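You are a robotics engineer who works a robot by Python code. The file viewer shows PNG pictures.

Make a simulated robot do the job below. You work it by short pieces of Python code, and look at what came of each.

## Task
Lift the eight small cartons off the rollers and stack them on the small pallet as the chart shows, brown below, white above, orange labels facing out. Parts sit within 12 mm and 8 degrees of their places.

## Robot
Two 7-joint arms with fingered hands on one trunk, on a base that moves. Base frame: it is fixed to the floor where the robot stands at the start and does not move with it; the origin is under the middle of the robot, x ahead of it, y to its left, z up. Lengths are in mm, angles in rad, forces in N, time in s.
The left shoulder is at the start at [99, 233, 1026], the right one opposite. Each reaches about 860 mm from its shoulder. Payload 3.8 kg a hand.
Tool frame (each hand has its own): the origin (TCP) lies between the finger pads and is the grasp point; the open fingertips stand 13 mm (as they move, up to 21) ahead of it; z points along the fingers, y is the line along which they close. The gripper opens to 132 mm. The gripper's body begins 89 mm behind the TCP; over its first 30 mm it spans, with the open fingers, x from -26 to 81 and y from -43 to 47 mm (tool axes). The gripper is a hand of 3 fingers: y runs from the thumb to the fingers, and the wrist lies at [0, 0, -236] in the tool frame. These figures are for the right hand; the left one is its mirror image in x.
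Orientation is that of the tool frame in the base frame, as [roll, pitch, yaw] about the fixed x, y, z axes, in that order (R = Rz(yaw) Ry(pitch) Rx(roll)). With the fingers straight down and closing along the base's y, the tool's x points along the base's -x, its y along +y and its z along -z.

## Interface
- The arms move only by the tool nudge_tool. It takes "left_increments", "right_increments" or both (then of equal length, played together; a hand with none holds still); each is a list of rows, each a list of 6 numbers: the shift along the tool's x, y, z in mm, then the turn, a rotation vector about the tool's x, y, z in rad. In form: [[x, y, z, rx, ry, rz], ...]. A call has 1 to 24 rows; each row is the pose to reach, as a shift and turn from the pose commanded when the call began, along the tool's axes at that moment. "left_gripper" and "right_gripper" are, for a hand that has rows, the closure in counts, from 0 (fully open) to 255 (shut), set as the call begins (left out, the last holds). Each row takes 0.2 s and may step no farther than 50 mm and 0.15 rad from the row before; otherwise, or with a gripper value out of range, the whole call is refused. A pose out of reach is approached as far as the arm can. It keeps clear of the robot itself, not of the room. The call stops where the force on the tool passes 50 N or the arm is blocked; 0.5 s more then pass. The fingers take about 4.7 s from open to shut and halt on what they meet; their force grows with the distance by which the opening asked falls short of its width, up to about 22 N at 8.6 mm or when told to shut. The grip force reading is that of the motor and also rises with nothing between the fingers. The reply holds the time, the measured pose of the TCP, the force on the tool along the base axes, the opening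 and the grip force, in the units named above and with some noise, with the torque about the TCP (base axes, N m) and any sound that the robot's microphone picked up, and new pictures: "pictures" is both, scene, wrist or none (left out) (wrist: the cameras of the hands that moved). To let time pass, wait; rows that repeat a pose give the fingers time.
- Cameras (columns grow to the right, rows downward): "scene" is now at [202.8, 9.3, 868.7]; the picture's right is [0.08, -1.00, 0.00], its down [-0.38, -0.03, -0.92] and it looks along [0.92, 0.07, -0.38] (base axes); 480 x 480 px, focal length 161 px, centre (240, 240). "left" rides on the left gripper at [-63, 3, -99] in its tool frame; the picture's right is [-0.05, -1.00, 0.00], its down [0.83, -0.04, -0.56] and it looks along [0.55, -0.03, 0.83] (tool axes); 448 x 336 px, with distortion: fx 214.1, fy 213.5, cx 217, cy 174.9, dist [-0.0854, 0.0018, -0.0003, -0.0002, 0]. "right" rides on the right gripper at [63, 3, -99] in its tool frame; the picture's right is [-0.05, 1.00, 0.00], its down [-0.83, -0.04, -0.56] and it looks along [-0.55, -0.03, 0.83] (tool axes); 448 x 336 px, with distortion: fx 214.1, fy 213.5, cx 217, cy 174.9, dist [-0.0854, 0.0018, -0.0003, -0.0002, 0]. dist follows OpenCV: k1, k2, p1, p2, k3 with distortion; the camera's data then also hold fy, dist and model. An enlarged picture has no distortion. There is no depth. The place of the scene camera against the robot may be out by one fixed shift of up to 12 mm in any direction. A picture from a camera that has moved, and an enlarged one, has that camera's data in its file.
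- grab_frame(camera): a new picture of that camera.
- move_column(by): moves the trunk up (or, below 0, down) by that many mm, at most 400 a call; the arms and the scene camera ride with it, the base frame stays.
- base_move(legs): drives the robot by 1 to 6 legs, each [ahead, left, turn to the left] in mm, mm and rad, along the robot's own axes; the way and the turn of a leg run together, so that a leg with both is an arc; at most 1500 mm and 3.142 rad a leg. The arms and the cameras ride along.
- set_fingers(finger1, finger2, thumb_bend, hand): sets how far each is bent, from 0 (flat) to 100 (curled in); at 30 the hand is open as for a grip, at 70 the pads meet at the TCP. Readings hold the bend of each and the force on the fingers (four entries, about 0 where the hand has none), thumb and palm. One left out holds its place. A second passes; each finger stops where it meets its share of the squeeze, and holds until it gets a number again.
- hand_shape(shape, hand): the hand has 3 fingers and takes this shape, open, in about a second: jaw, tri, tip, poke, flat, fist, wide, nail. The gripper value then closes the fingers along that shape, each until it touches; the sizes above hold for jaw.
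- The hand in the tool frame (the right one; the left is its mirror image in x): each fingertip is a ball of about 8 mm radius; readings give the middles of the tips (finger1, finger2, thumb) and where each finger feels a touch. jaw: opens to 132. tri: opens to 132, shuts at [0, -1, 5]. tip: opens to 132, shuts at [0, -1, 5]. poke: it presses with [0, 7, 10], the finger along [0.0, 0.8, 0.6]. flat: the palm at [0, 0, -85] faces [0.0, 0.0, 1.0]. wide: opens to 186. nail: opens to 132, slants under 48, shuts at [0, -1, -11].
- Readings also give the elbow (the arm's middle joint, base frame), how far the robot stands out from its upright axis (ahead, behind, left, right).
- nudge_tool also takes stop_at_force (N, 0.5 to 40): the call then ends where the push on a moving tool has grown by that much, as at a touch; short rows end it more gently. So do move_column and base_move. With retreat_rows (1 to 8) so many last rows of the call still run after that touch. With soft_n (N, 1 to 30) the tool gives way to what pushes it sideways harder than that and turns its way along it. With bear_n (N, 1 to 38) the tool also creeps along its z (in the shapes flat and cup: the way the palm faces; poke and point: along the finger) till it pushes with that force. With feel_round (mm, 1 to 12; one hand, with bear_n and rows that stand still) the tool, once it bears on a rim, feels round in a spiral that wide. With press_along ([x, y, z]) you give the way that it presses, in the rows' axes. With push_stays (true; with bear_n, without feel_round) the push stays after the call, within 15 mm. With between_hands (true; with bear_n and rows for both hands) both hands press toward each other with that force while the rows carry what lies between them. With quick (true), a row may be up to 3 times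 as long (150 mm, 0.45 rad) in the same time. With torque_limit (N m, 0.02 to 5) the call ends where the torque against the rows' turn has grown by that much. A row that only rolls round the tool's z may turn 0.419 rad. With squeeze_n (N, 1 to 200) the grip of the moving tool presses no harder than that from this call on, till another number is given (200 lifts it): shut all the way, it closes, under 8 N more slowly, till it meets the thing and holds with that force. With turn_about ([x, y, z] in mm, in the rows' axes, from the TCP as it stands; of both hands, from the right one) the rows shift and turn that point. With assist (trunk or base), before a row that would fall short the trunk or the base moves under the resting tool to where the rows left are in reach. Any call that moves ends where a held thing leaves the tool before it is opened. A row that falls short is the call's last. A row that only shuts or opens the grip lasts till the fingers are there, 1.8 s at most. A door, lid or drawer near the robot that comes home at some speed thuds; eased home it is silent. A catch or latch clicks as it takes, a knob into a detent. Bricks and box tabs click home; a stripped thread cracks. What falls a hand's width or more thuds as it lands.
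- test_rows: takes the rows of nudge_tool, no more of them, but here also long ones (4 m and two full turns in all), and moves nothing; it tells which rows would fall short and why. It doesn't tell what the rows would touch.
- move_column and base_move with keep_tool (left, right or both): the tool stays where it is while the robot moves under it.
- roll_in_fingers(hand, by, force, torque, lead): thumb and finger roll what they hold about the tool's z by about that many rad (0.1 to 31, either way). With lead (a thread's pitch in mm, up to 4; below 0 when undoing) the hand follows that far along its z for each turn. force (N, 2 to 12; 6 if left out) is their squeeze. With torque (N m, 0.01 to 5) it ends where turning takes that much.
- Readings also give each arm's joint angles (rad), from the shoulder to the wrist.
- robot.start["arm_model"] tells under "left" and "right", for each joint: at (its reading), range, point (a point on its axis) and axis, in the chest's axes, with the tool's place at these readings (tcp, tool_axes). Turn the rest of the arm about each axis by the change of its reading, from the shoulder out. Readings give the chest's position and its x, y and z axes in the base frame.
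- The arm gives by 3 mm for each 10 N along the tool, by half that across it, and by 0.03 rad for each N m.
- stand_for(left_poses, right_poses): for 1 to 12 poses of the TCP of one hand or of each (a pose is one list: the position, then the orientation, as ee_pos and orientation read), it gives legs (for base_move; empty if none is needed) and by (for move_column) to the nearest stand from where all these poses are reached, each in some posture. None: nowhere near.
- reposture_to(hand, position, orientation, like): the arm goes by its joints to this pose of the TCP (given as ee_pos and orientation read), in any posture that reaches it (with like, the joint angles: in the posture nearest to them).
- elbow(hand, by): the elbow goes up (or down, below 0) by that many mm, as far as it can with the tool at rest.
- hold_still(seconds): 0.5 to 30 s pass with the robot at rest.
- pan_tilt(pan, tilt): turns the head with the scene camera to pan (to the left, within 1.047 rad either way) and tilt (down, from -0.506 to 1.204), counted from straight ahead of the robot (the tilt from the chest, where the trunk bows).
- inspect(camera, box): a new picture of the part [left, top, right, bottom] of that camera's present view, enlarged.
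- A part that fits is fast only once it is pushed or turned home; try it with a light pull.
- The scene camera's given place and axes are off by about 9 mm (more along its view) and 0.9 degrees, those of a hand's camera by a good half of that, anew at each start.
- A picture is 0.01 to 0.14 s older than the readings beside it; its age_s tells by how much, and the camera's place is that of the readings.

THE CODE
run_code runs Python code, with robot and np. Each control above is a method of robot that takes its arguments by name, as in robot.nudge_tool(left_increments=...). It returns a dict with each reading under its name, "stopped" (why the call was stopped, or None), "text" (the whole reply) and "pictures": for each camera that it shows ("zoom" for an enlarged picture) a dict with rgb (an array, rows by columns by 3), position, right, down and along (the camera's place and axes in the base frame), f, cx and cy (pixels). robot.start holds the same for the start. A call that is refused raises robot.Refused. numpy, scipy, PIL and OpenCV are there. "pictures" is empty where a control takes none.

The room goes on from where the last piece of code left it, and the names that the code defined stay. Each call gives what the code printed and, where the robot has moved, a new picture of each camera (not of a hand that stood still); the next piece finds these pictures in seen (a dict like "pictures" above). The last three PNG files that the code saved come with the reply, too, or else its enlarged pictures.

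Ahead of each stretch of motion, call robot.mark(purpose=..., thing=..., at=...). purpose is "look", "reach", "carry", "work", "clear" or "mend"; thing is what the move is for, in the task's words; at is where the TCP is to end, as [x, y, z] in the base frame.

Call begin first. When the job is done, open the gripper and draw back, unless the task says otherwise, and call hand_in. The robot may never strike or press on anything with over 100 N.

Request:
begin()

```text
The code runs in /workdir/runs/start0.
time: 0.0
left_ee_pos: [434.3, 64.1, 1026.8]
left_orientation: [3.141, 0.002, 3.141]
left_force: [0.0, 0.0, 0.4]
left_torque: [0.0, 0.0, -0.02]
left_opening: 132.1
left_finger_force: 0.1
left_shape: jaw
left_bend: [30.0, 30.0, 30.0]
left_finger forces: [0.1, 0.1, 0.0, 0.1, 0.0, 0.0]
left_fingertips: [[-12.4, 73.3, 4.9], [12.0, 74.3, 4.6], [-0.3, -74.9, 3.3]]
left_joint angles: [2.361, 0.929, -1.014, 1.749, -1.138, 1.946, -0.086]
left_elbow: [385.5, 331.0, 1142.3]
right_ee_pos: [349.5, -266.5, 999.1]
right_orientation: [3.141, 0.002, 3.141]
right_force: [0.3, 0.1, -0.4]
right_torque: [-0.01, -0.03, -0.02]
right_opening: 131.9
right_finger_force: 0.1
right_shape: jaw
right_bend: [30.0, 30.0, 30.0]
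right_finger forces: [0.0, 0.0, 0.0, 0.0, 0.0, 0.1]
right_fingertips: [[12.0, 73.3, 5.7], [-11.4, 73.8, 4.8], [0.4, -74.5, 3.4]]
right_joint angles: [1.887, 1.592, -0.525, 2.208, 2.196, -2.011, -0.288]
right_elbow: [250.3, -511.3, 1094.5]
trunk travel left (down, up): [-315.0, 166.0]
robot x, y, heading: [-0.3, 0.6, -0.001]
stands out: [522.0, 286.0, 401.0, 581.0]
chest position: [53.2, 0.5, 1016.8]
chest axes: [[0.852, 0.0, -0.5235], [0.0, 1.0, 0.0], [0.5235, 0.0, 0.852]]
head pan, tilt: [0.08, 0.391]
at 0 s; pictures: scene, right, left
```

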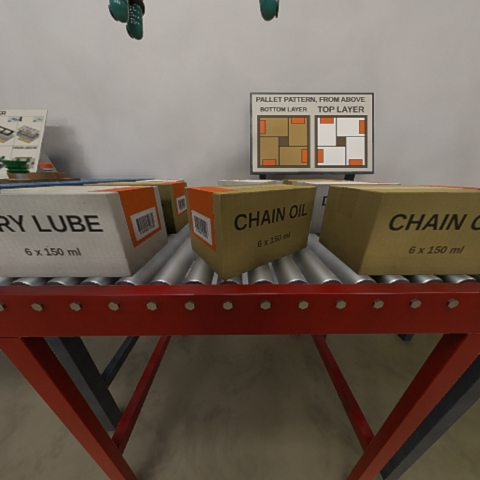

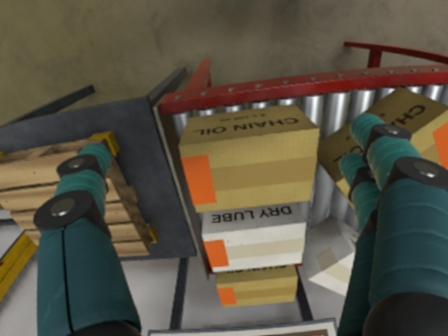

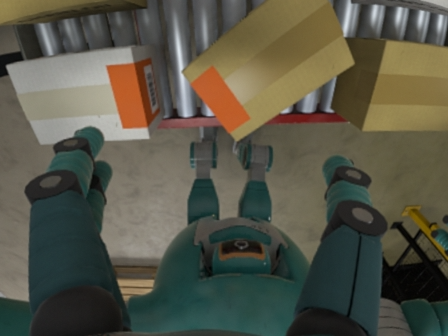

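```python
import numpy as np, cv2
from PIL import Image
print(robot.start.keys())
print(robot.start['arm_model'])
for k,p in robot.start['pictures'].items():
    print(k,{a:b for a,b in p.items() if a!='rgb'})
r=robot.inspect(camera='scene',box=[245,85,380,180])
print({a:b for a,b in r['pictures']['zoom'].items() if a!='rgb'})
print(r['text'])
```

```text
dict_keys(['stopped', 'text', 'time', 'left_ee_pos', 'left_orientation', 'left_force', 'left_torque', 'left_opening', 'left_finger_force', 'left_shape', 'left_bend', 'left_finger forces', 'left_fingertips', 'left_joint angles', 'left_elbow', 'right_ee_pos', 'right_orientation', 'right_force', 'right_torque', 'right_opening', 'right_finger_force', 'right_shape', 'right_bend', 'right_finger forces', 'right_fingertips', 'right_joint angles', 'right_elbow', 'trunk travel left (down, up)', 'robot x, y, heading', 'stands out', 'chest position', 'chest axes', 'head pan, tilt', 'pictures', 'arm_model'])
{'left': {'at': [2.36195, 0.92869, -1.01473, 1.74917, -1.13795, 1.94691, -0.0857], 'range': [[-1.15192, 2.96706], [-0.40143, 2.56563], [-2.56563, 2.56563], [0.03491, 2.51327], [-2.86234, 2.86234], [-2.00713, 2.00713], [-3.00197, 3.00197]], 'point': [[20.0, 173.9, 0.0], [34.3, 232.6, 33.3], [89.3, 270.5, 103.3], [216.9, 333.2, 281.1], [221.5, 251.8, 338.5], [196.2, 64.3, 410.3], [225.0, 64.2, 363.4]], 'axis': [[0.0, -0.9553, -0.2955], [-0.7112, -0.2077, 0.6716], [-0.5685, -0.3919, -0.7233], [0.8223, -0.2966, -0.4856], [0.1247, 0.9266, -0.3548], [0.849, 0.0854, 0.5215], [-0.5235, 0.0003, 0.8521]], 'slides': [False, False, False, False, False, False, False], 'tcp': [320.0, 64.2, 208.9], 'tool_axes': [[-0.8521, 0.0002, -0.5235], [0.0003, 1.0, -0.0001], [0.5235, -0.0003, -0.8521]]}, 'right': {'at': [1.8874, 1.59104, -0.52534, 2.20697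, 2.19615, -2.0101, -0.2885], 'range': [[-1.15192, 2.96706], [-0.40143, 2.56563], [-2.56563, 2.56563], [0.03491, 2.51327], [-2.86234, 2.86234], [-2.00713, 2.00713], [-3.00197, 3.00197]], 'point': [[20.0, -173.9, 0.0], [39.4, -235.0, 25.6], [64.8, -321.4, 61.0], [129.6, -510.4, 169.9], [138.7, -441.6, 241.5], [137.9, -266.0, 342.0], [166.8, -266.0, 295.1]], 'axis': [[0.0, -0.9553, 0.2955], [0.3113, -0.2808, -0.9079], [0.2624, -0.8928, 0.3661], [-0.9463, -0.1639, 0.2786], [-0.0041, 0.868, 0.4966], [0.816, -0.2841, 0.5034], [0.5249, -0.0005, -0.8512]], 'slides': [False, False, False, False, False, False, False], 'tcp': [262.0, -266.1, 140.8], 'tool_axes': [[-0.8512, -0.0004, -0.5249], [-0.0001, 1.0, -0.0006], [0.5249, -0.0005, -0.8512]]}}
scene {'position': array([202.8,   9.3, 868.7]), 'right': array([ 0.0802, -0.9968,  0.    ]), 'down': array([-0.3796, -0.0305, -0.9247]), 'along': array([ 0.9217,  0.0741, -0.3808]), 'f': 160.9, 'cx': 240.0, 'cy': 240.0, 'age_s': 0.042}
right {'position': array([ 285.6, -262.6, 1097.5]), 'right': array([ 5.220e-02,  9.987e-01, -6.000e-04]), 'down': array([ 0.8293, -0.043 ,  0.5572]), 'along': array([ 0.5563, -0.0296, -0.8304]), 'f': 214.1, 'cx': 217.0, 'cy': 174.9, 'fy': 213.5, 'dist': array([-0.0854,  0.0018, -0.0003, -0.0002,  0.    ]), 'model': 'radial', 'age_s': 0.02}
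left {'position': array([ 497.7,   67.8, 1124.3]), 'right': array([ 5.120e-02, -9.987e-01, -1.000e-04]), 'down': array([-0.8303, -0.0426,  0.5556]), 'along': array([-0.5548, -0.0285, -0.8314]), 'f': 214.1, 'cx': 217.0, 'cy': 174.9, 'fy': 213.5, 'dist': array([-0.0854,  0.0018, -0.0003, -0.0002,  0.    ]), 'model': 'radial', 'age_s': 0.036}
{'position': array([202.8,   9.3, 868.7]), 'right': array([ 0.0802, -0.9968,  0.    ]), 'down': array([-0.3796, -0.0305, -0.9247]), 'along': array([ 0.9217,  0.0741, -0.3808]), 'f': 571.9, 'cx': -17.8, 'cy': 622.2, 'age_s': 0.042}
3.55 times; it has an f, cx and cy of its own
at 0 s; pictures: 002_zoom.png
```

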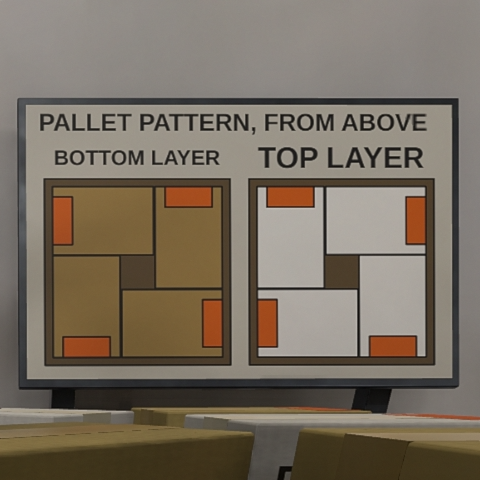

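```python
def zoom(cam,box,name=None):
    r=robot.inspect(camera=cam,box=box)
    p=r['pictures']['zoom']
    if name: Image.fromarray(p['rgb']).save(name)
    return p
zr0=zoom('right',[0,0,448,336],'a.png')
zl0=zoom('left',[0,0,448,336],'b.png')
zr1=zoom('right',[0,90,220,310],'c.png')
for p in (zr0,zl0,zr1): print(p['rgb'].shape,{a:b for a,b in p.items() if a!='rgb'})
```

```text
(333, 448, 3) {'position': array([ 285.6, -262.6, 1097.5]), 'right': array([ 5.220e-02,  9.987e-01, -6.000e-04]), 'down': array([ 0.8293, -0.043 ,  0.5572]), 'along': array([ 0.5563, -0.0296, -0.8304]), 'f': 156.0, 'cx': 209.3, 'cy': 176.9, 'age_s': 0.02}
(333, 448, 3) {'position': array([ 497.7,   67.8, 1124.3]), 'right': array([ 5.120e-02, -9.987e-01, -1.000e-04]), 'down': array([-0.8303, -0.0426,  0.5556]), 'along': array([-0.5548, -0.0285, -0.8314]), 'f': 156.0, 'cx': 209.3, 'cy': 176.9, 'age_s': 0.036}
(333, 448, 3) {'position': array([ 285.6, -262.6, 1097.5]), 'right': array([ 5.220e-02,  9.987e-01, -6.000e-04]), 'down': array([ 0.8293, -0.043 ,  0.5572]), 'along': array([ 0.5563, -0.0296, -0.8304]), 'f': 273.3, 'cx': 388.4, 'cy': 124.5, 'age_s': 0.02}
at 0 s; pictures: a.png, b.png, c.png
```

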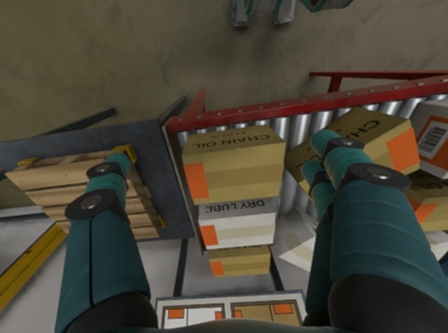

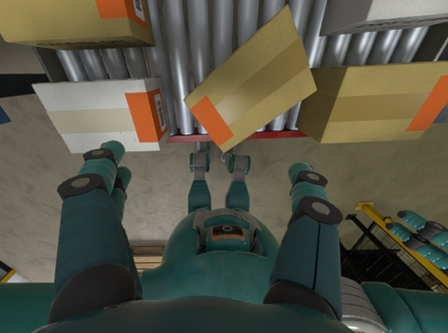

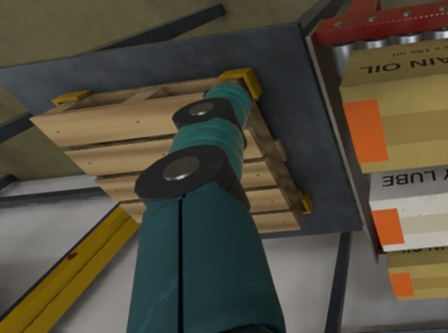

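```python
P0=dict(robot.start['pictures'])
zs0=[zoom('scene',b) for b in ([0,160,160,320],[160,160,320,320],[320,160,480,320])]
robot.mark(purpose='look',thing='cartons and pallet',at=[349.5,-266.5,1165])
r=robot.move_column(by=166)
print(r['text'])
```

```text
time: 2.6
left_ee_pos: [436.9, 63.0, 1189.9]
left_orientation: [3.141, -0.004, -3.141]
left_force: [-0.3, -0.3, -0.2]
left_torque: [-0.01, 0.02, -0.02]
left_opening: 132.1
left_finger_force: 0.1
left_shape: jaw
left_bend: [30.0, 30.0, 30.0]
left_finger forces: [0.1, 0.0, 0.1, 0.0, 0.0, 0.0]
left_fingertips: [[-12.4, 73.3, 4.9], [12.0, 74.3, 4.6], [-0.3, -74.9, 3.3]]
left_joint angles: [1.887, 0.74, -0.988, 1.482, -1.293, 1.965, -0.323]
left_elbow: [322.5, 314.0, 1304.3]
right_ee_pos: [351.2, -266.0, 1161.6]
right_orientation: [3.137, -0.003, -3.141]
right_force: [-0.7, 1.3, 0.0]
right_torque: [0.03, 0.01, 0.02]
right_opening: 131.9
right_finger_force: 0.0
right_shape: jaw
right_bend: [30.0, 30.0, 30.0]
right_finger forces: [0.0, 0.0, 0.0, 0.0, 0.0, 0.0]
right_fingertips: [[12.0, 73.3, 5.7], [-11.4, 73.8, 4.8], [0.4, -74.5, 3.4]]
right_joint angles: [1.497, 1.354, -0.672, 2.002, 1.991, -2.005, -0.447]
right_elbow: [208.7, -493.0, 1262.9]
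trunk travel left (down, up): [-481.0, 0.0]
robot x, y, heading: [-0.2, 0.6, -0.001]
stands out: [524.0, 280.0, 385.0, 566.0]
chest position: [-15.6, 0.1, 1183.2]
chest axes: [[0.992, 0.0, -0.1264], [0.0, 1.0, 0.0], [0.1264, 0.0, 0.992]]
head pan, tilt: [0.08, 0.391]
at 3 s; pictures: scene, right, left, 006_zoom.png, 007_zoom.png, 008_zoom.png
```

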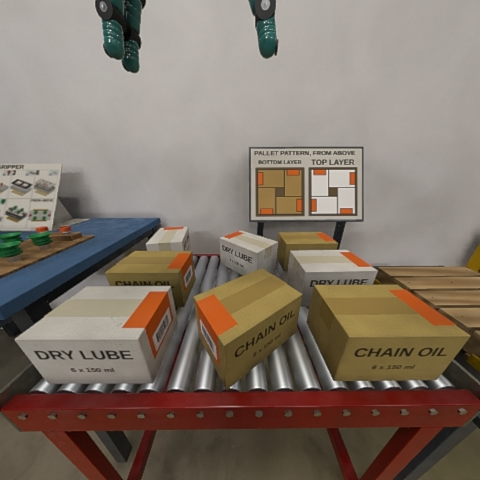

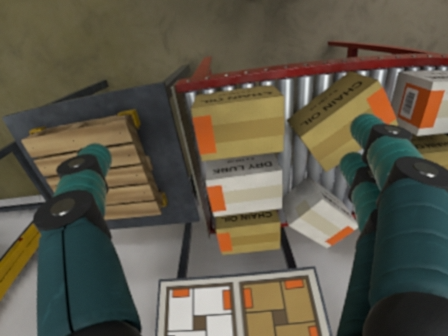

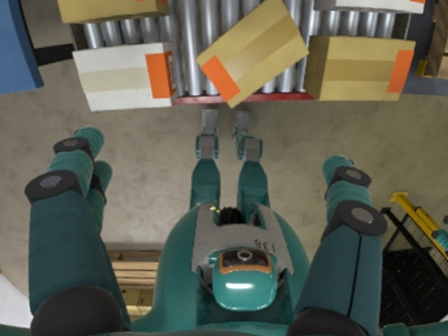

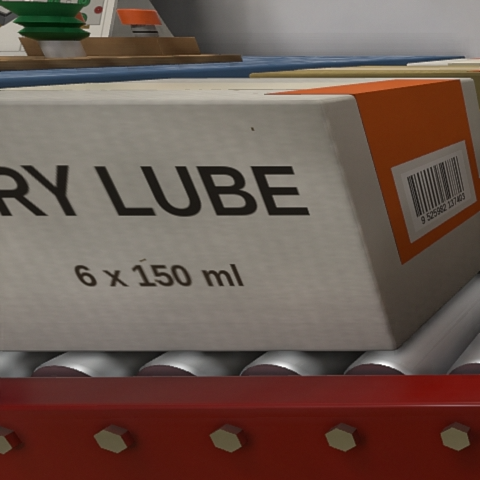

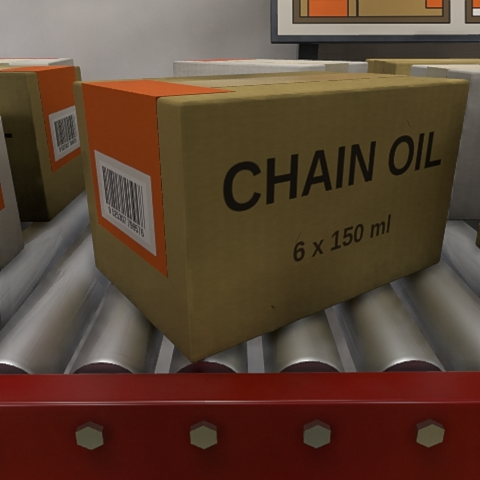

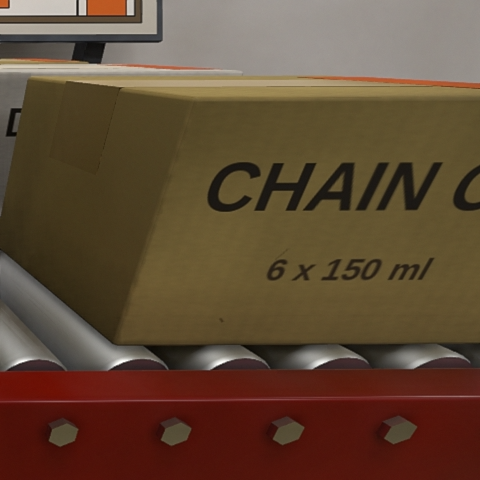

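```python
P1=dict(seen)
for k,p in P1.items():
    print(k,{a:b for a,b in p.items() if a!='rgb'})
def mosaic(cam,box,n,m,scale=None):
    # stitched high-res undistorted picture from enlarged tiles
    l,t,r_,b=box
    tiles=[]
    for i in range(n):
        for j in range(m):
            bb=[l+(r_-l)*i/n,t+(b-t)*j/m,l+(r_-l)*(i+1)/n,t+(b-t)*(j+1)/m]
            tiles.append(zoom(cam,[int(round(v)) for v in bb]))
    f=scale or np.median([q['f'] for q in tiles])
    x0=min(-q['cx']/q['f'] for q in tiles);y0=min(-q['cy']/q['f'] for q in tiles)
    x1=max((q['rgb'].shape[1]-q['cx'])/q['f'] for q in tiles);y1=max((q['rgb'].shape[0]-q['cy'])/q['f'] for q in tiles)
    W=int((x1-x0)*f);H=int((y1-y0)*f)
    out=np.zeros((H,W,3),np.uint8)
    cx=-x0*f;cy=-y0*f
    for q in tiles:
        s=f/q['f']
        M=np.array([[s,0,cx-s*q['cx']],[0,s,cy-s*q['cy']]])
        w=cv2.warpAffine(q['rgb'],M,(W,H),flags=cv2.INTER_LINEAR,borderMode=cv2.BORDER_REPLICATE)
        mk=cv2.warpAffine(np.full(q['rgb'].shape[:2],255,np.uint8),M,(W,H),flags=cv2.INTER_LINEAR)>0
        out[mk]=w[mk]
    d={k:tiles[0][k] for k in ('position','right','down','along')}
    d.update(rgb=out,f=f,cx=cx,cy=cy)
    return d
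def save(p,name): Image.fromarray(p['rgb'] if isinstance(p,dict) else p).save(name)
S1=mosaic('scene',[0,200,480,440],4,2)
print(S1['rgb'].shape,S1['f'],S1['cx'],S1['cy'])
save(S1,'S1.png')
R1=mosaic('right',[0,40,448,290],4,3)
print(R1['rgb'].shape,R1['f'],R1['cx'],R1['cy'])
save(R1,'R1.png')
L1=mosaic('left',[0,0,448,168],4,2)
print(L1['rgb'].shape,L1['f'],L1['cx'],L1['cy'])
save(L1,'L1.png')
```

```text
scene {'position': array([ 224.6,    9.3, 1069.8]), 'right': array([ 8.020e-02, -9.968e-01, -1.000e-04]), 'down': array([-0.3807, -0.0305, -0.9242]), 'along': array([ 0.9212,  0.0741, -0.3819]), 'f': 160.9, 'cx': 240.0, 'cy': 240.0, 'age_s': 0.02}
right {'position': array([ 287. , -262.1, 1261.9]), 'right': array([ 5.170e-02,  9.987e-01, -9.000e-04]), 'down': array([ 0.8322, -0.0426,  0.5528]), 'along': array([ 0.552 , -0.0293, -0.8334]), 'f': 214.1, 'cx': 217.0, 'cy': 174.9, 'fy': 213.5, 'dist': array([-0.0854,  0.0018, -0.0003, -0.0002,  0.    ]), 'model': 'radial', 'age_s': 0.032}
left {'position': array([ 500.3,   68.1, 1287.5]), 'right': array([ 0.0518, -0.9987, -0.0023]), 'down': array([-0.8283, -0.0443,  0.5586]), 'along': array([-0.5579, -0.027 , -0.8295]), 'f': 214.1, 'cx': 217.0, 'cy': 174.9, 'fy': 213.5, 'dist': array([-0.0854,  0.0018, -0.0003, -0.0002,  0.    ]), 'model': 'radial', 'age_s': 0.048}
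(960, 1920, 3) 643.4 960.0 160.0
(1085, 1873, 3) 732.1 890.0929548346057 588.0638731790917
(772, 1936, 3) 684.95 906.5142329020334 776.78687150838
at 3 s; pictures: S1.png, R1.png, L1.png
```

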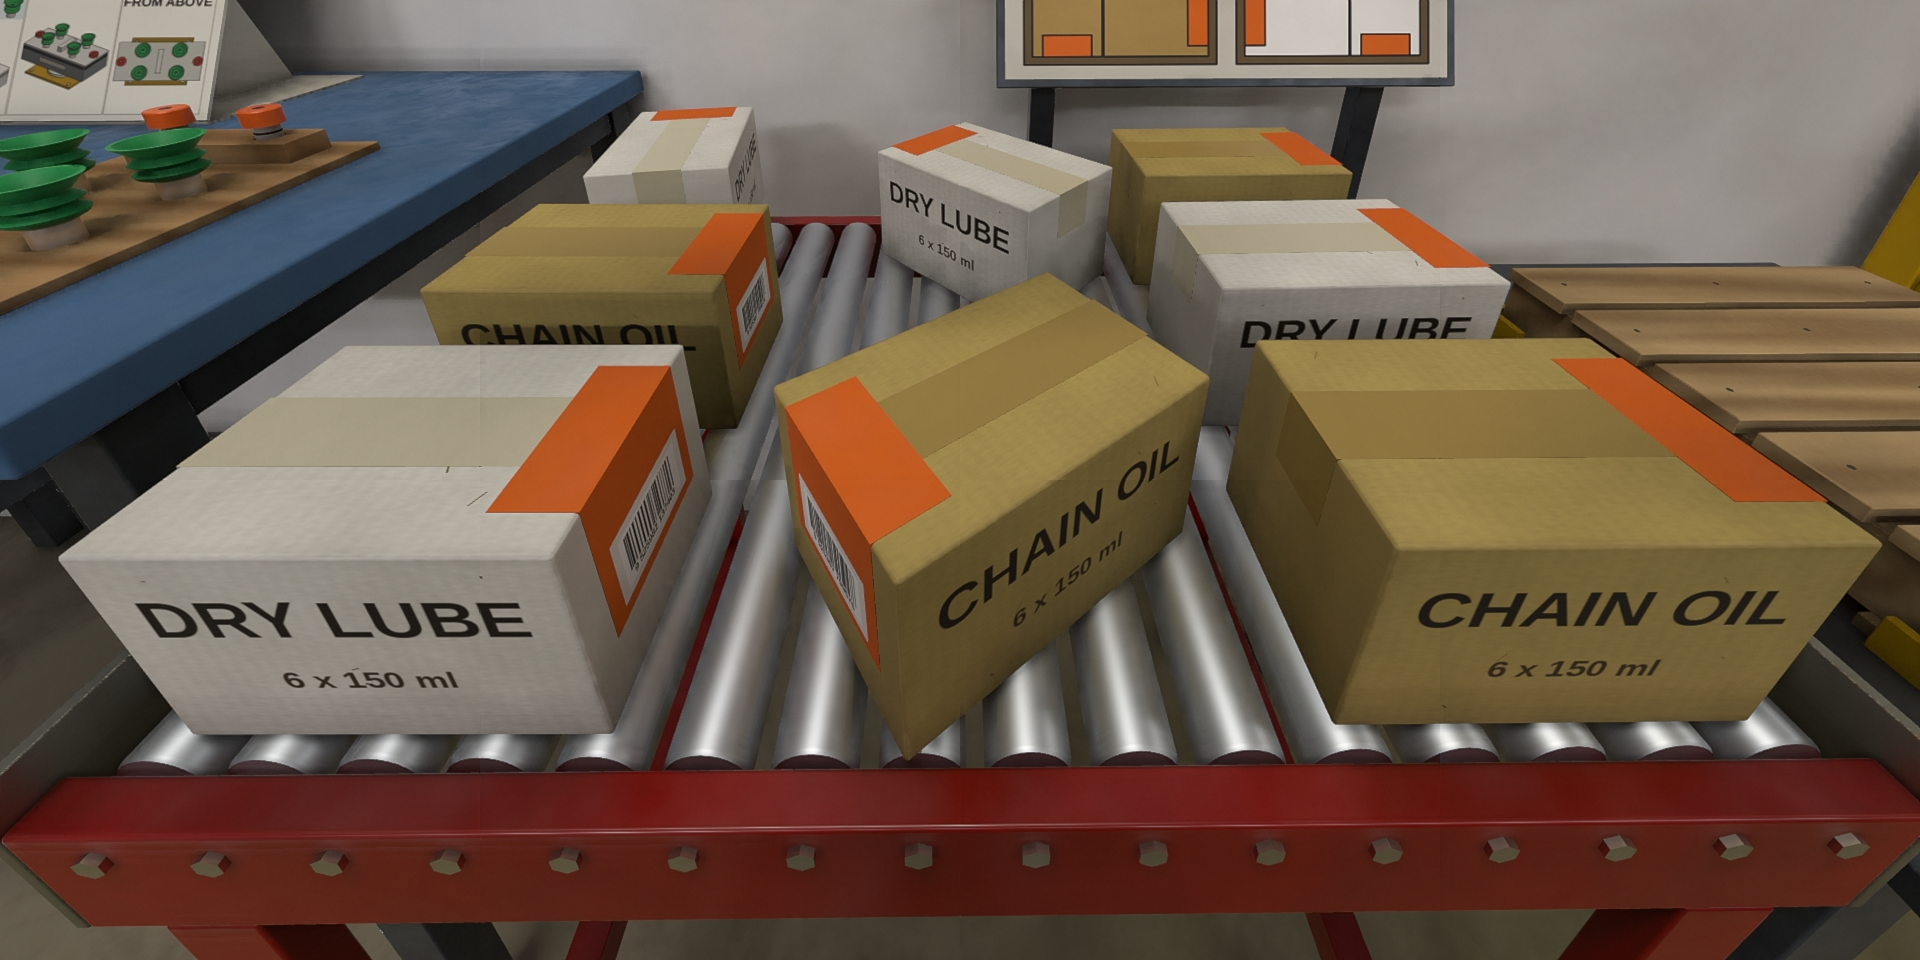

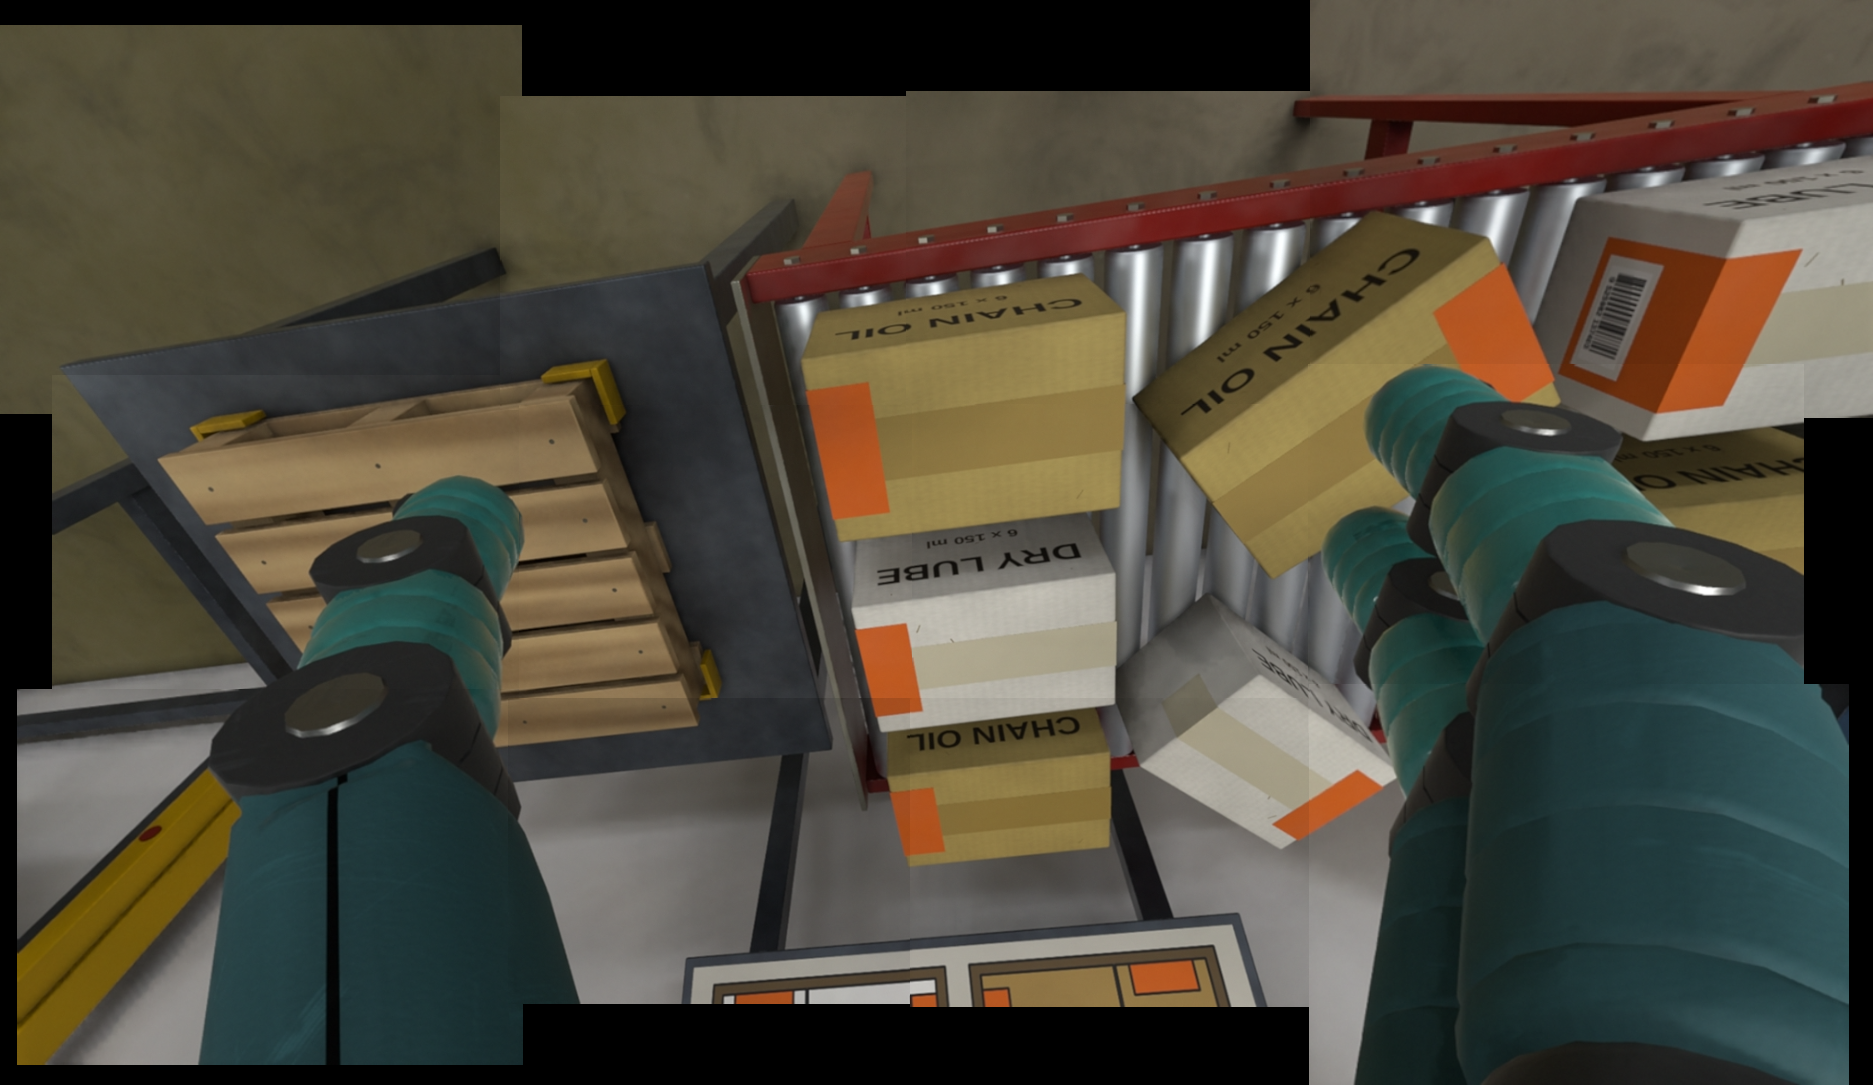

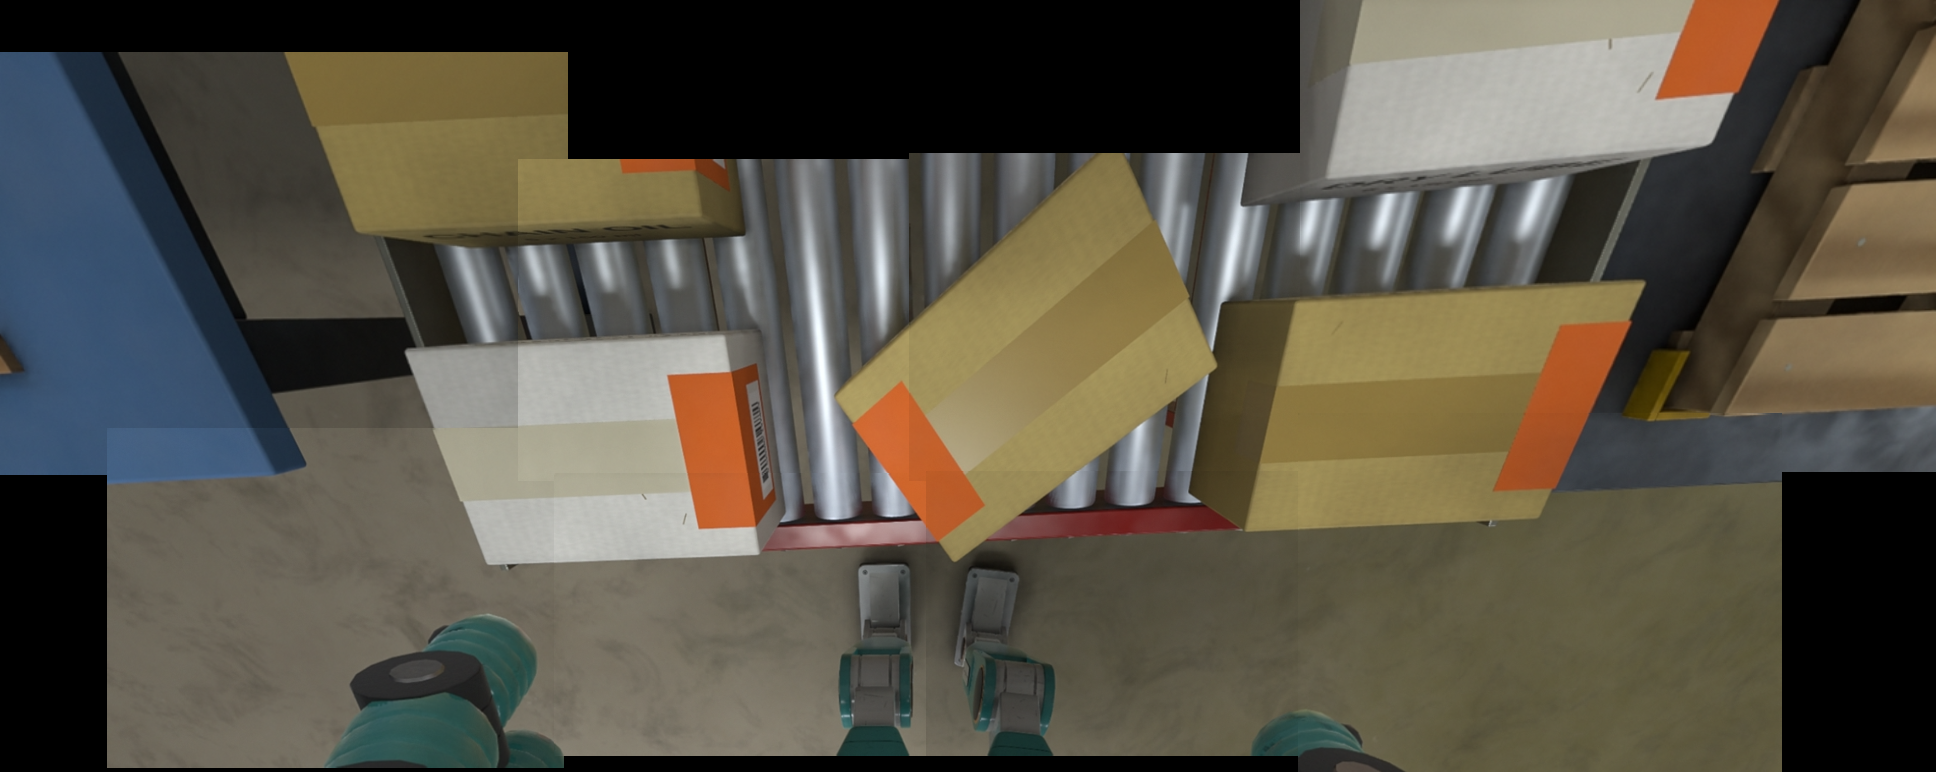

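```python
from scipy.optimize import least_squares
from scipy.spatial.transform import Rotation as Rot
def camR(p): return np.array([p['right'],p['down'],p['along']]).T
def ray(p,uv):
    d=camR(p)@np.array([(uv[0]-p['cx'])/p['f'],(uv[1]-p['cy'])/p['f'],1]); return d/np.linalg.norm(d)
def tri(obs):
    A=np.zeros((3,3));b=np.zeros(3)
    for p,uv in obs:
        d=ray(p,uv);M=np.eye(3)-np.outer(d,d);A+=M;b+=M@p['position']
    X=np.linalg.solve(A,b)
    return X,[np.linalg.norm(np.cross(X-p['position'],ray(p,uv))) for p,uv in obs]
np.set_printoptions(precision=3,suppress=True,linewidth=160)
for o in ([(S1,(1396,549)),(R1,(1126,311)),(L1,(1243,531))],[(S1,(1881,543)),(R1,(802,358)),(L1,(1540,518))],[(S1,(1603,338)),(R1,(839,541)),(L1,(1645,281))],[(S1,(1259,339)),(R1,(1120,507)),(L1,(1296,298))],[(S1,(1335,723)),(R1,(1086,274))],[(S1,(1112,129)),(R1,(1110,846))],[(S1,(1511,269)),(R1,(699,725))]):
    X,e=tri(o);print(X,np.array(e))
robot.mark(purpose='look',thing='small pallet',at=[351,-266,1162])
r=robot.pan_tilt(pan=-0.75,tilt=0.5)
S2=mosaic('scene',[0,160,480,400],4,2)
save(S2,'S2.png')
print({a:b for a,b in S2.items() if a!='rgb'})
```

```text
[ 396.046 -140.154  848.425] [5.321 8.273 6.603]
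[ 413.259 -319.783  847.651] [4.846 9.077 6.352]
[ 530.198 -309.51   849.093] [2.625 7.13  4.925]
[ 514.019 -129.247  850.172] [3.512 7.137 5.992]
[ 391.715 -136.644  747.351] [4.763 4.763]
[844.681 -95.461 849.872] [1.971 1.971]
[ 790.838 -475.182  736.884] [3.831 3.831]
{'position': array([ 190.7,  -76.9, 1057.9]), 'right': array([-0.682, -0.731,  0.   ]), 'down': array([-0.35 ,  0.326, -0.878]), 'along': array([ 0.642, -0.599, -0.478]), 'f': np.float64(643.4), 'cx': np.float64(960.0), 'cy': np.float64(320.0)}
at 4 s; pictures: scene, S2.png
```

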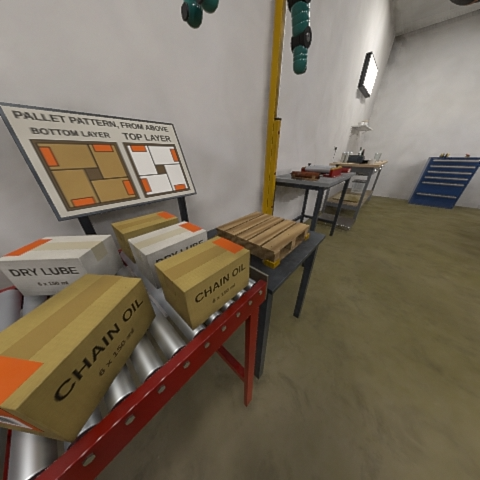

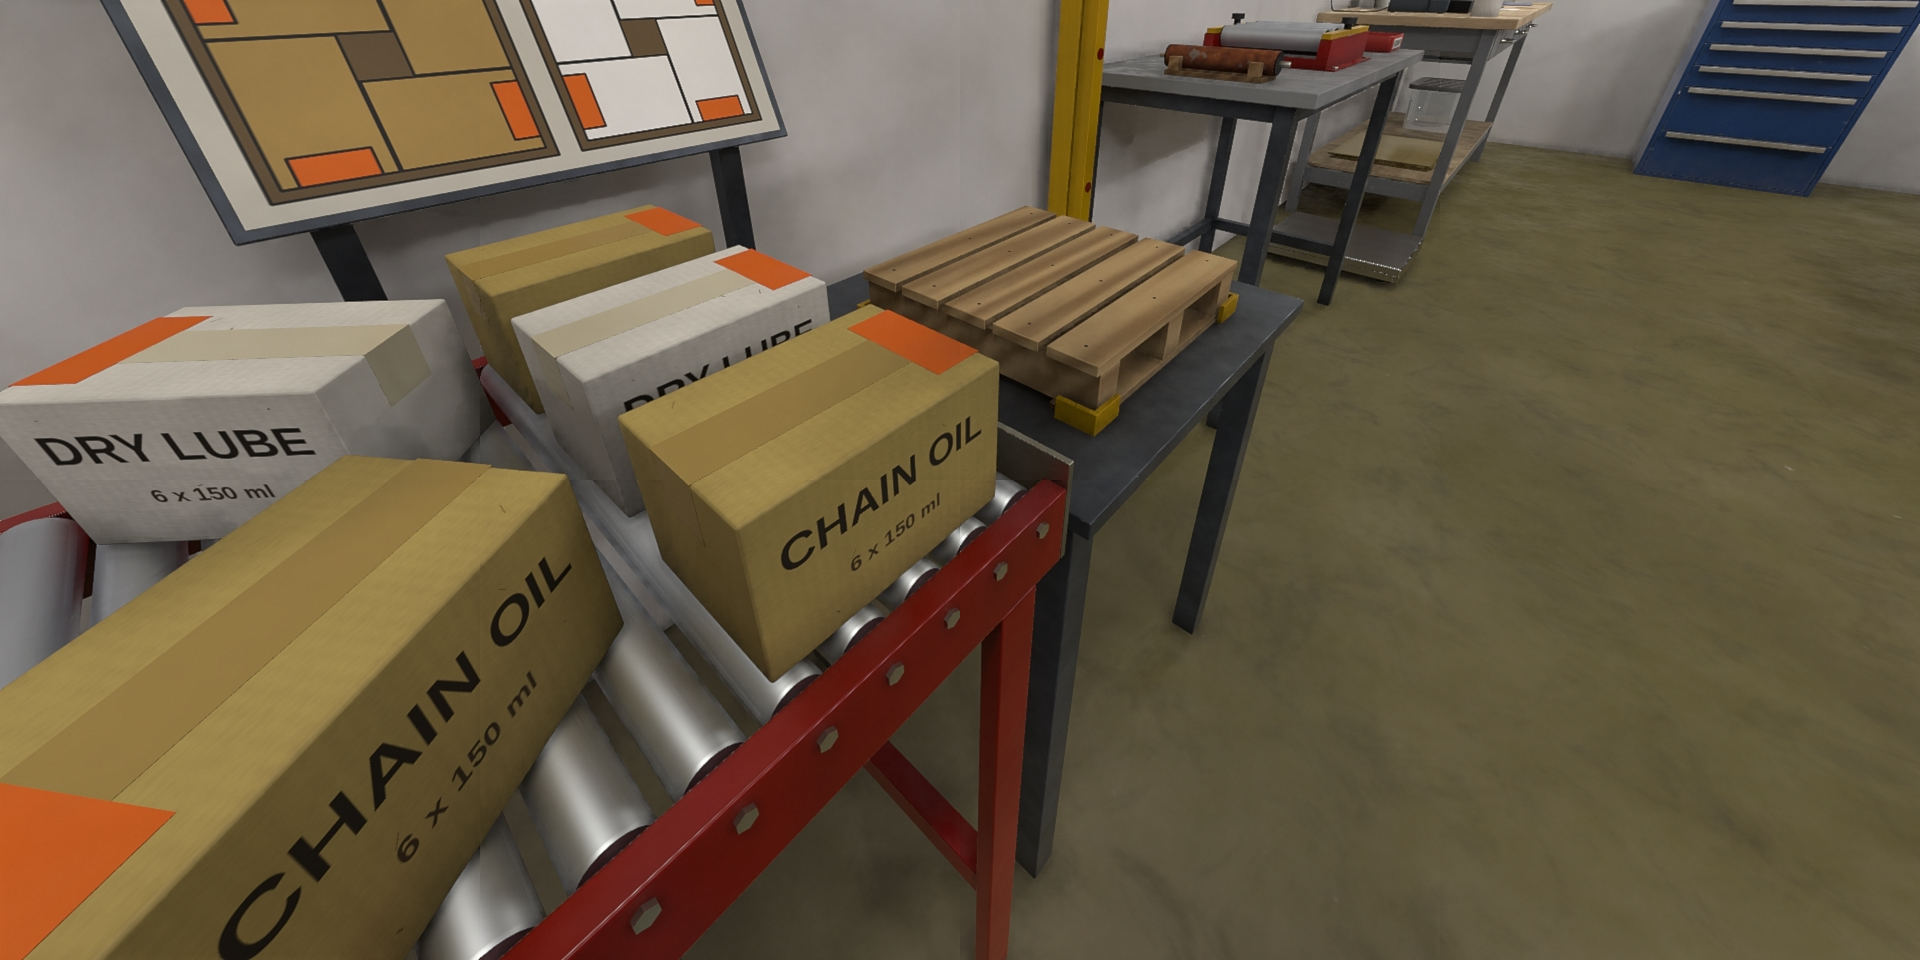

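```python
def Rz(a): return np.array([[np.cos(a),-np.sin(a),0],[np.sin(a),np.cos(a),0],[0,0,1]])
S1['cam']='scene';S2['cam']='scene';R1['cam']='right';L1['cam']='left'
CAL={k:np.zeros(6) for k in ('scene','right','left')}
def cam(p,cal=None):
    c=(cal or CAL)[p['cam']]
    R=camR(p);U,_,V=np.linalg.svd(R);R=U@V
    return p['position']+R@c[:3], R@Rot.from_rotvec(c[3:]).as_matrix()
def proj(p,X,cal=None):
    o,R=cam(p,cal);q=(np.atleast_2d(X)-o)@R
    return np.c_[q[:,0]/q[:,2]*p['f']+p['cx'],q[:,1]/q[:,2]*p['f']+p['cy']]
def onz(p,uv,z):
    o,R=cam(p);d=R@np.array([(uv[0]-p['cx'])/p['f'],(uv[1]-p['cy'])/p['f'],1]);return o+d*(z-o[2])/d[2]
obs={'A':[(S1,1,[(60,558),(553,557),(684,345),(343,346)]),(S1,0,[(192,734),(615,732),(712,492)]),(R1,1,[(1737,219),(1646,441)]),(L1,1,[(405,349),(728,334),(758,554),(487,565)])],
'B':[(S1,1,[(897,584),(1211,376),(1047,272),(774,384)]),(S1,0,[(908,760),(1184,532)]),(R1,1,[(1488,238),(1180,459),(1272,578),(1561,402)]),(R1,0,[(1376,210),(1133,398)]),(L1,1,[(835,398),(955,562),(1218,366)]),(S2,1,[(567,473),(346,455)]),(S2,0,[(623,623)])],
'C':[(S1,1,[(1396,549),(1881,543),(1603,338),(1259,339)]),(S1,0,[(1335,723),(1746,719),(1227,487)]),(R1,1,[(802,358),(1126,311),(1120,507),(839,541)]),(R1,0,[(1086,274),(818,313)]),(L1,1,[(1296,298),(1645,281),(1540,518),(1243,531)]),(S2,1,[(739,529),(1000,362),(873,304),(617,416)]),(S2,0,[(773,683),(995,498),(662,558)])],
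'D':[(S1,1,[(420,291),(718,290),(769,204),(537,204)]),(S1,0,[(737,428)]),(L1,1,[(357,233),(699,215)])],
'E':[(S1,1,[(1222,289),(1511,283),(1386,199),(1161,202)]),(R1,1,[(852,609),(1116,571),(1115,704),(880,732)]),(L1,1,[(1305,180),(1710,145)]),(S2,1,[(584,381),(826,281),(738,244),(511,319)])],
'F':[(S1,1,[(584,176),(729,169),(752,106),(640,112)])],
'G':[(S1,1,[(1029,211),(1112,168),(964,122),(878,152)]),(R1,1,[(1259,675),(1138,765),(1281,849),(1397,776)]),(S2,1,[(320,394),(445,298),(183,308)])],
'H':[(S1,1,[(1146,175),(1352,172),(1284,127),(1112,129)]),(R1,1,[(888,779),(1112,755),(1110,846),(909,866)]),(S2,1,[(491,295),(712,231),(647,204),(444,255)])]}
yaw0=dict(A=-1.48,B=2.25,C=-1.48,D=-1.48,E=-1.48,F=0.1,G=0.8,H=-1.48)
BOX={}
for k in obs:
    c=np.mean([onz(S1,uv,849) for uv in obs[k][0][2]],0);BOX[k]=np.array([c[0],c[1],yaw0[k]])
SG=np.array([[1,1],[1,-1],[-1,-1],[-1,1]])
def corners(b,L,W,z): return np.array([[b[0],b[1],z]])+np.c_[SG*[L/2,W/2],np.zeros(4)]@Rz(b[2]).T
items=[]
for k in obs:
    for p,top,uvs in obs[k]:
        pr=proj(p,corners(BOX[k],180,120,849 if top else 749))
        for uv in uvs: items.append((k,p,top,int(np.argmin(np.linalg.norm(pr-uv,axis=1))),np.array(uv)))
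palobs=[(S2,3,(1097,369)),(S2,2,(1238,261)),(S2,1,(1028,206)),(S2,0,(863,271)),(R1,3,(573,394)),(R1,2,(158,459)),(R1,0,(699,725)),(S1,0,(1511,269))]
names=list(obs)
def unpack(x):
    return {k:x[3*i:3*i+3] for i,k in enumerate(names)},x[24:28],x[28:34],{k:x[34+6*i:40+6*i] for i,k in enumerate(('scene','right','left'))}
SIG={'scene':np.array([7,7,9,.01,.01,.01]),'right':np.array([3,3,4,.006,.006,.006]),'left':np.array([3,3,4,.006,.006,.006])}
def res(x):
    B,(L,W,H,zt),pal,cal=unpack(x);r=[]
    for k,p,top,i,uv in items: r+=list((proj(p,corners(B[k],L,W,zt if top else zt-H)[i],cal)[0]-uv)/2)
    for p,i,uv in palobs: r+=list((proj(p,corners(pal[:3],pal[3],pal[4],pal[5])[i],cal)[0]-uv)/2)
    for k in cal: r+=list(cal[k]/SIG[k])
    return np.array(r)
x0=np.r_[np.concatenate([BOX[k] for k in names]),180,120,100,849,640,-650,0.09,330,330,737,np.zeros(18)]
s=least_squares(res,x0,loss='soft_l1',x_scale='jac')
B,dim,pal,cal=unpack(s.x)
print(np.sqrt(np.mean(s.fun**2))*2)
sd=np.sqrt(np.diag(np.linalg.inv(s.jac.T@s.jac)))
for k in B: print(k,B[k])
print(dim,pal,cal);print(sd)
CAL.update(cal);BOX.update(B)
print('feet',onz(L1,(884,565),20),onz(L1,(995,570),20))
print('rail',onz(L1,(765,550),750),onz(L1,(1240,530),750))
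for o in ([(S2,(1088,523)),(R1,(706,265))],[(S2,(1304,300)),(R1,(61,367))],[(S2,(787,135)),(R1,(686,958)),(S1,(1454,85))],[(S2,(236,245)),(R1,(1239,913)),(S1,(998,87))]):
    print(tri(o))
```

```text
2.033699421833455
A [417.699 259.217  -1.487]
B [469.189   9.353   2.269]
C [ 461.04  -224.016   -1.483]
D [586.721 274.68   -1.49 ]
E [ 629.721 -208.438   -1.458]
F [793.227 331.745   0.263]
G [757.68   20.642   0.893]
H [ 800.261 -193.394   -1.461]
[178.693 118.388 107.692 845.518] [ 638.518 -654.573    0.089  327.56   332.34   735.911] {'scene': array([ 3.171,  6.202, -4.897,  0.003, -0.001,  0.001]), 'right': array([ 0.45 ,  2.595,  7.458, -0.   , -0.001,  0.   ]), 'left': array([-2.582,  3.001, -0.419, -0.001, -0.013,  0.003])}
[3.086 3.126 0.005 3.492 1.603 0.005 3.598 2.229 0.005 4.65  3.645 0.006 5.126 2.585 0.006 7.32  4.861 0.011 6.29  2.707 0.007 6.893 3.057 0.008 1.692 1.157
 1.13  5.95  6.756 7.663 0.006 4.325 4.906 7.501 1.112 3.877 2.636 0.002 0.004 0.002 2.255 2.606 3.717 0.003 0.004 0.003 2.473 4.003 3.226 0.005 0.004 0.004]
feet [111.134 111.08   20.   ] [111.262 -94.933  20.   ]
rail [340.974 180.67  750.   ] [ 372.439 -182.099  750.   ]
(array([ 384.436, -400.746,  679.774]), [np.float64(5.366954363867946), np.float64(5.366954363868073)])
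(array([ 434.313, -937.85 ,  671.18 ]), [np.float64(4.71948276862061), np.float64(4.719482768620511)])
(array([ 975.16 , -496.441,  866.898]), [np.float64(0.5063832649523115), np.float64(2.916560076599225), np.float64(3.3871397039492974)])
(array([914.198,  19.961, 871.641]), [np.float64(4.214101394559963), np.float64(1.4600979654571693), np.float64(2.818746809875572)])
at 4 s; pictures: none, as the robot has not moved
```

```python
Lb=mosaic('left',[130,80,340,336],2,3);Lb['cam']='left';save(Lb,'Lb.png')
print(Lb['f'],Lb['cx'],Lb['cy'])
Ch=mosaic('scene',[24,130,194,215],2,1);Ch['cam']='scene';save(cv2.resize(Ch['rgb'],None,fx=2,fy=2,interpolation=cv2.INTER_CUBIC),'Ch.png')
print(Ch['f'],Ch['cx'],Ch['cy'])
print(tri([(S1,(0,478)),(L1,(243,320))]))
```

```text
791.9 379.09533523731807 369.6800960444838
908.4 1219.8 621.2
(array([453.341, 512.659, 773.073]), [np.float64(31.612138237756714), np.float64(31.61213823775672)])
at 4 s; pictures: Lb.png, Ch.png
```

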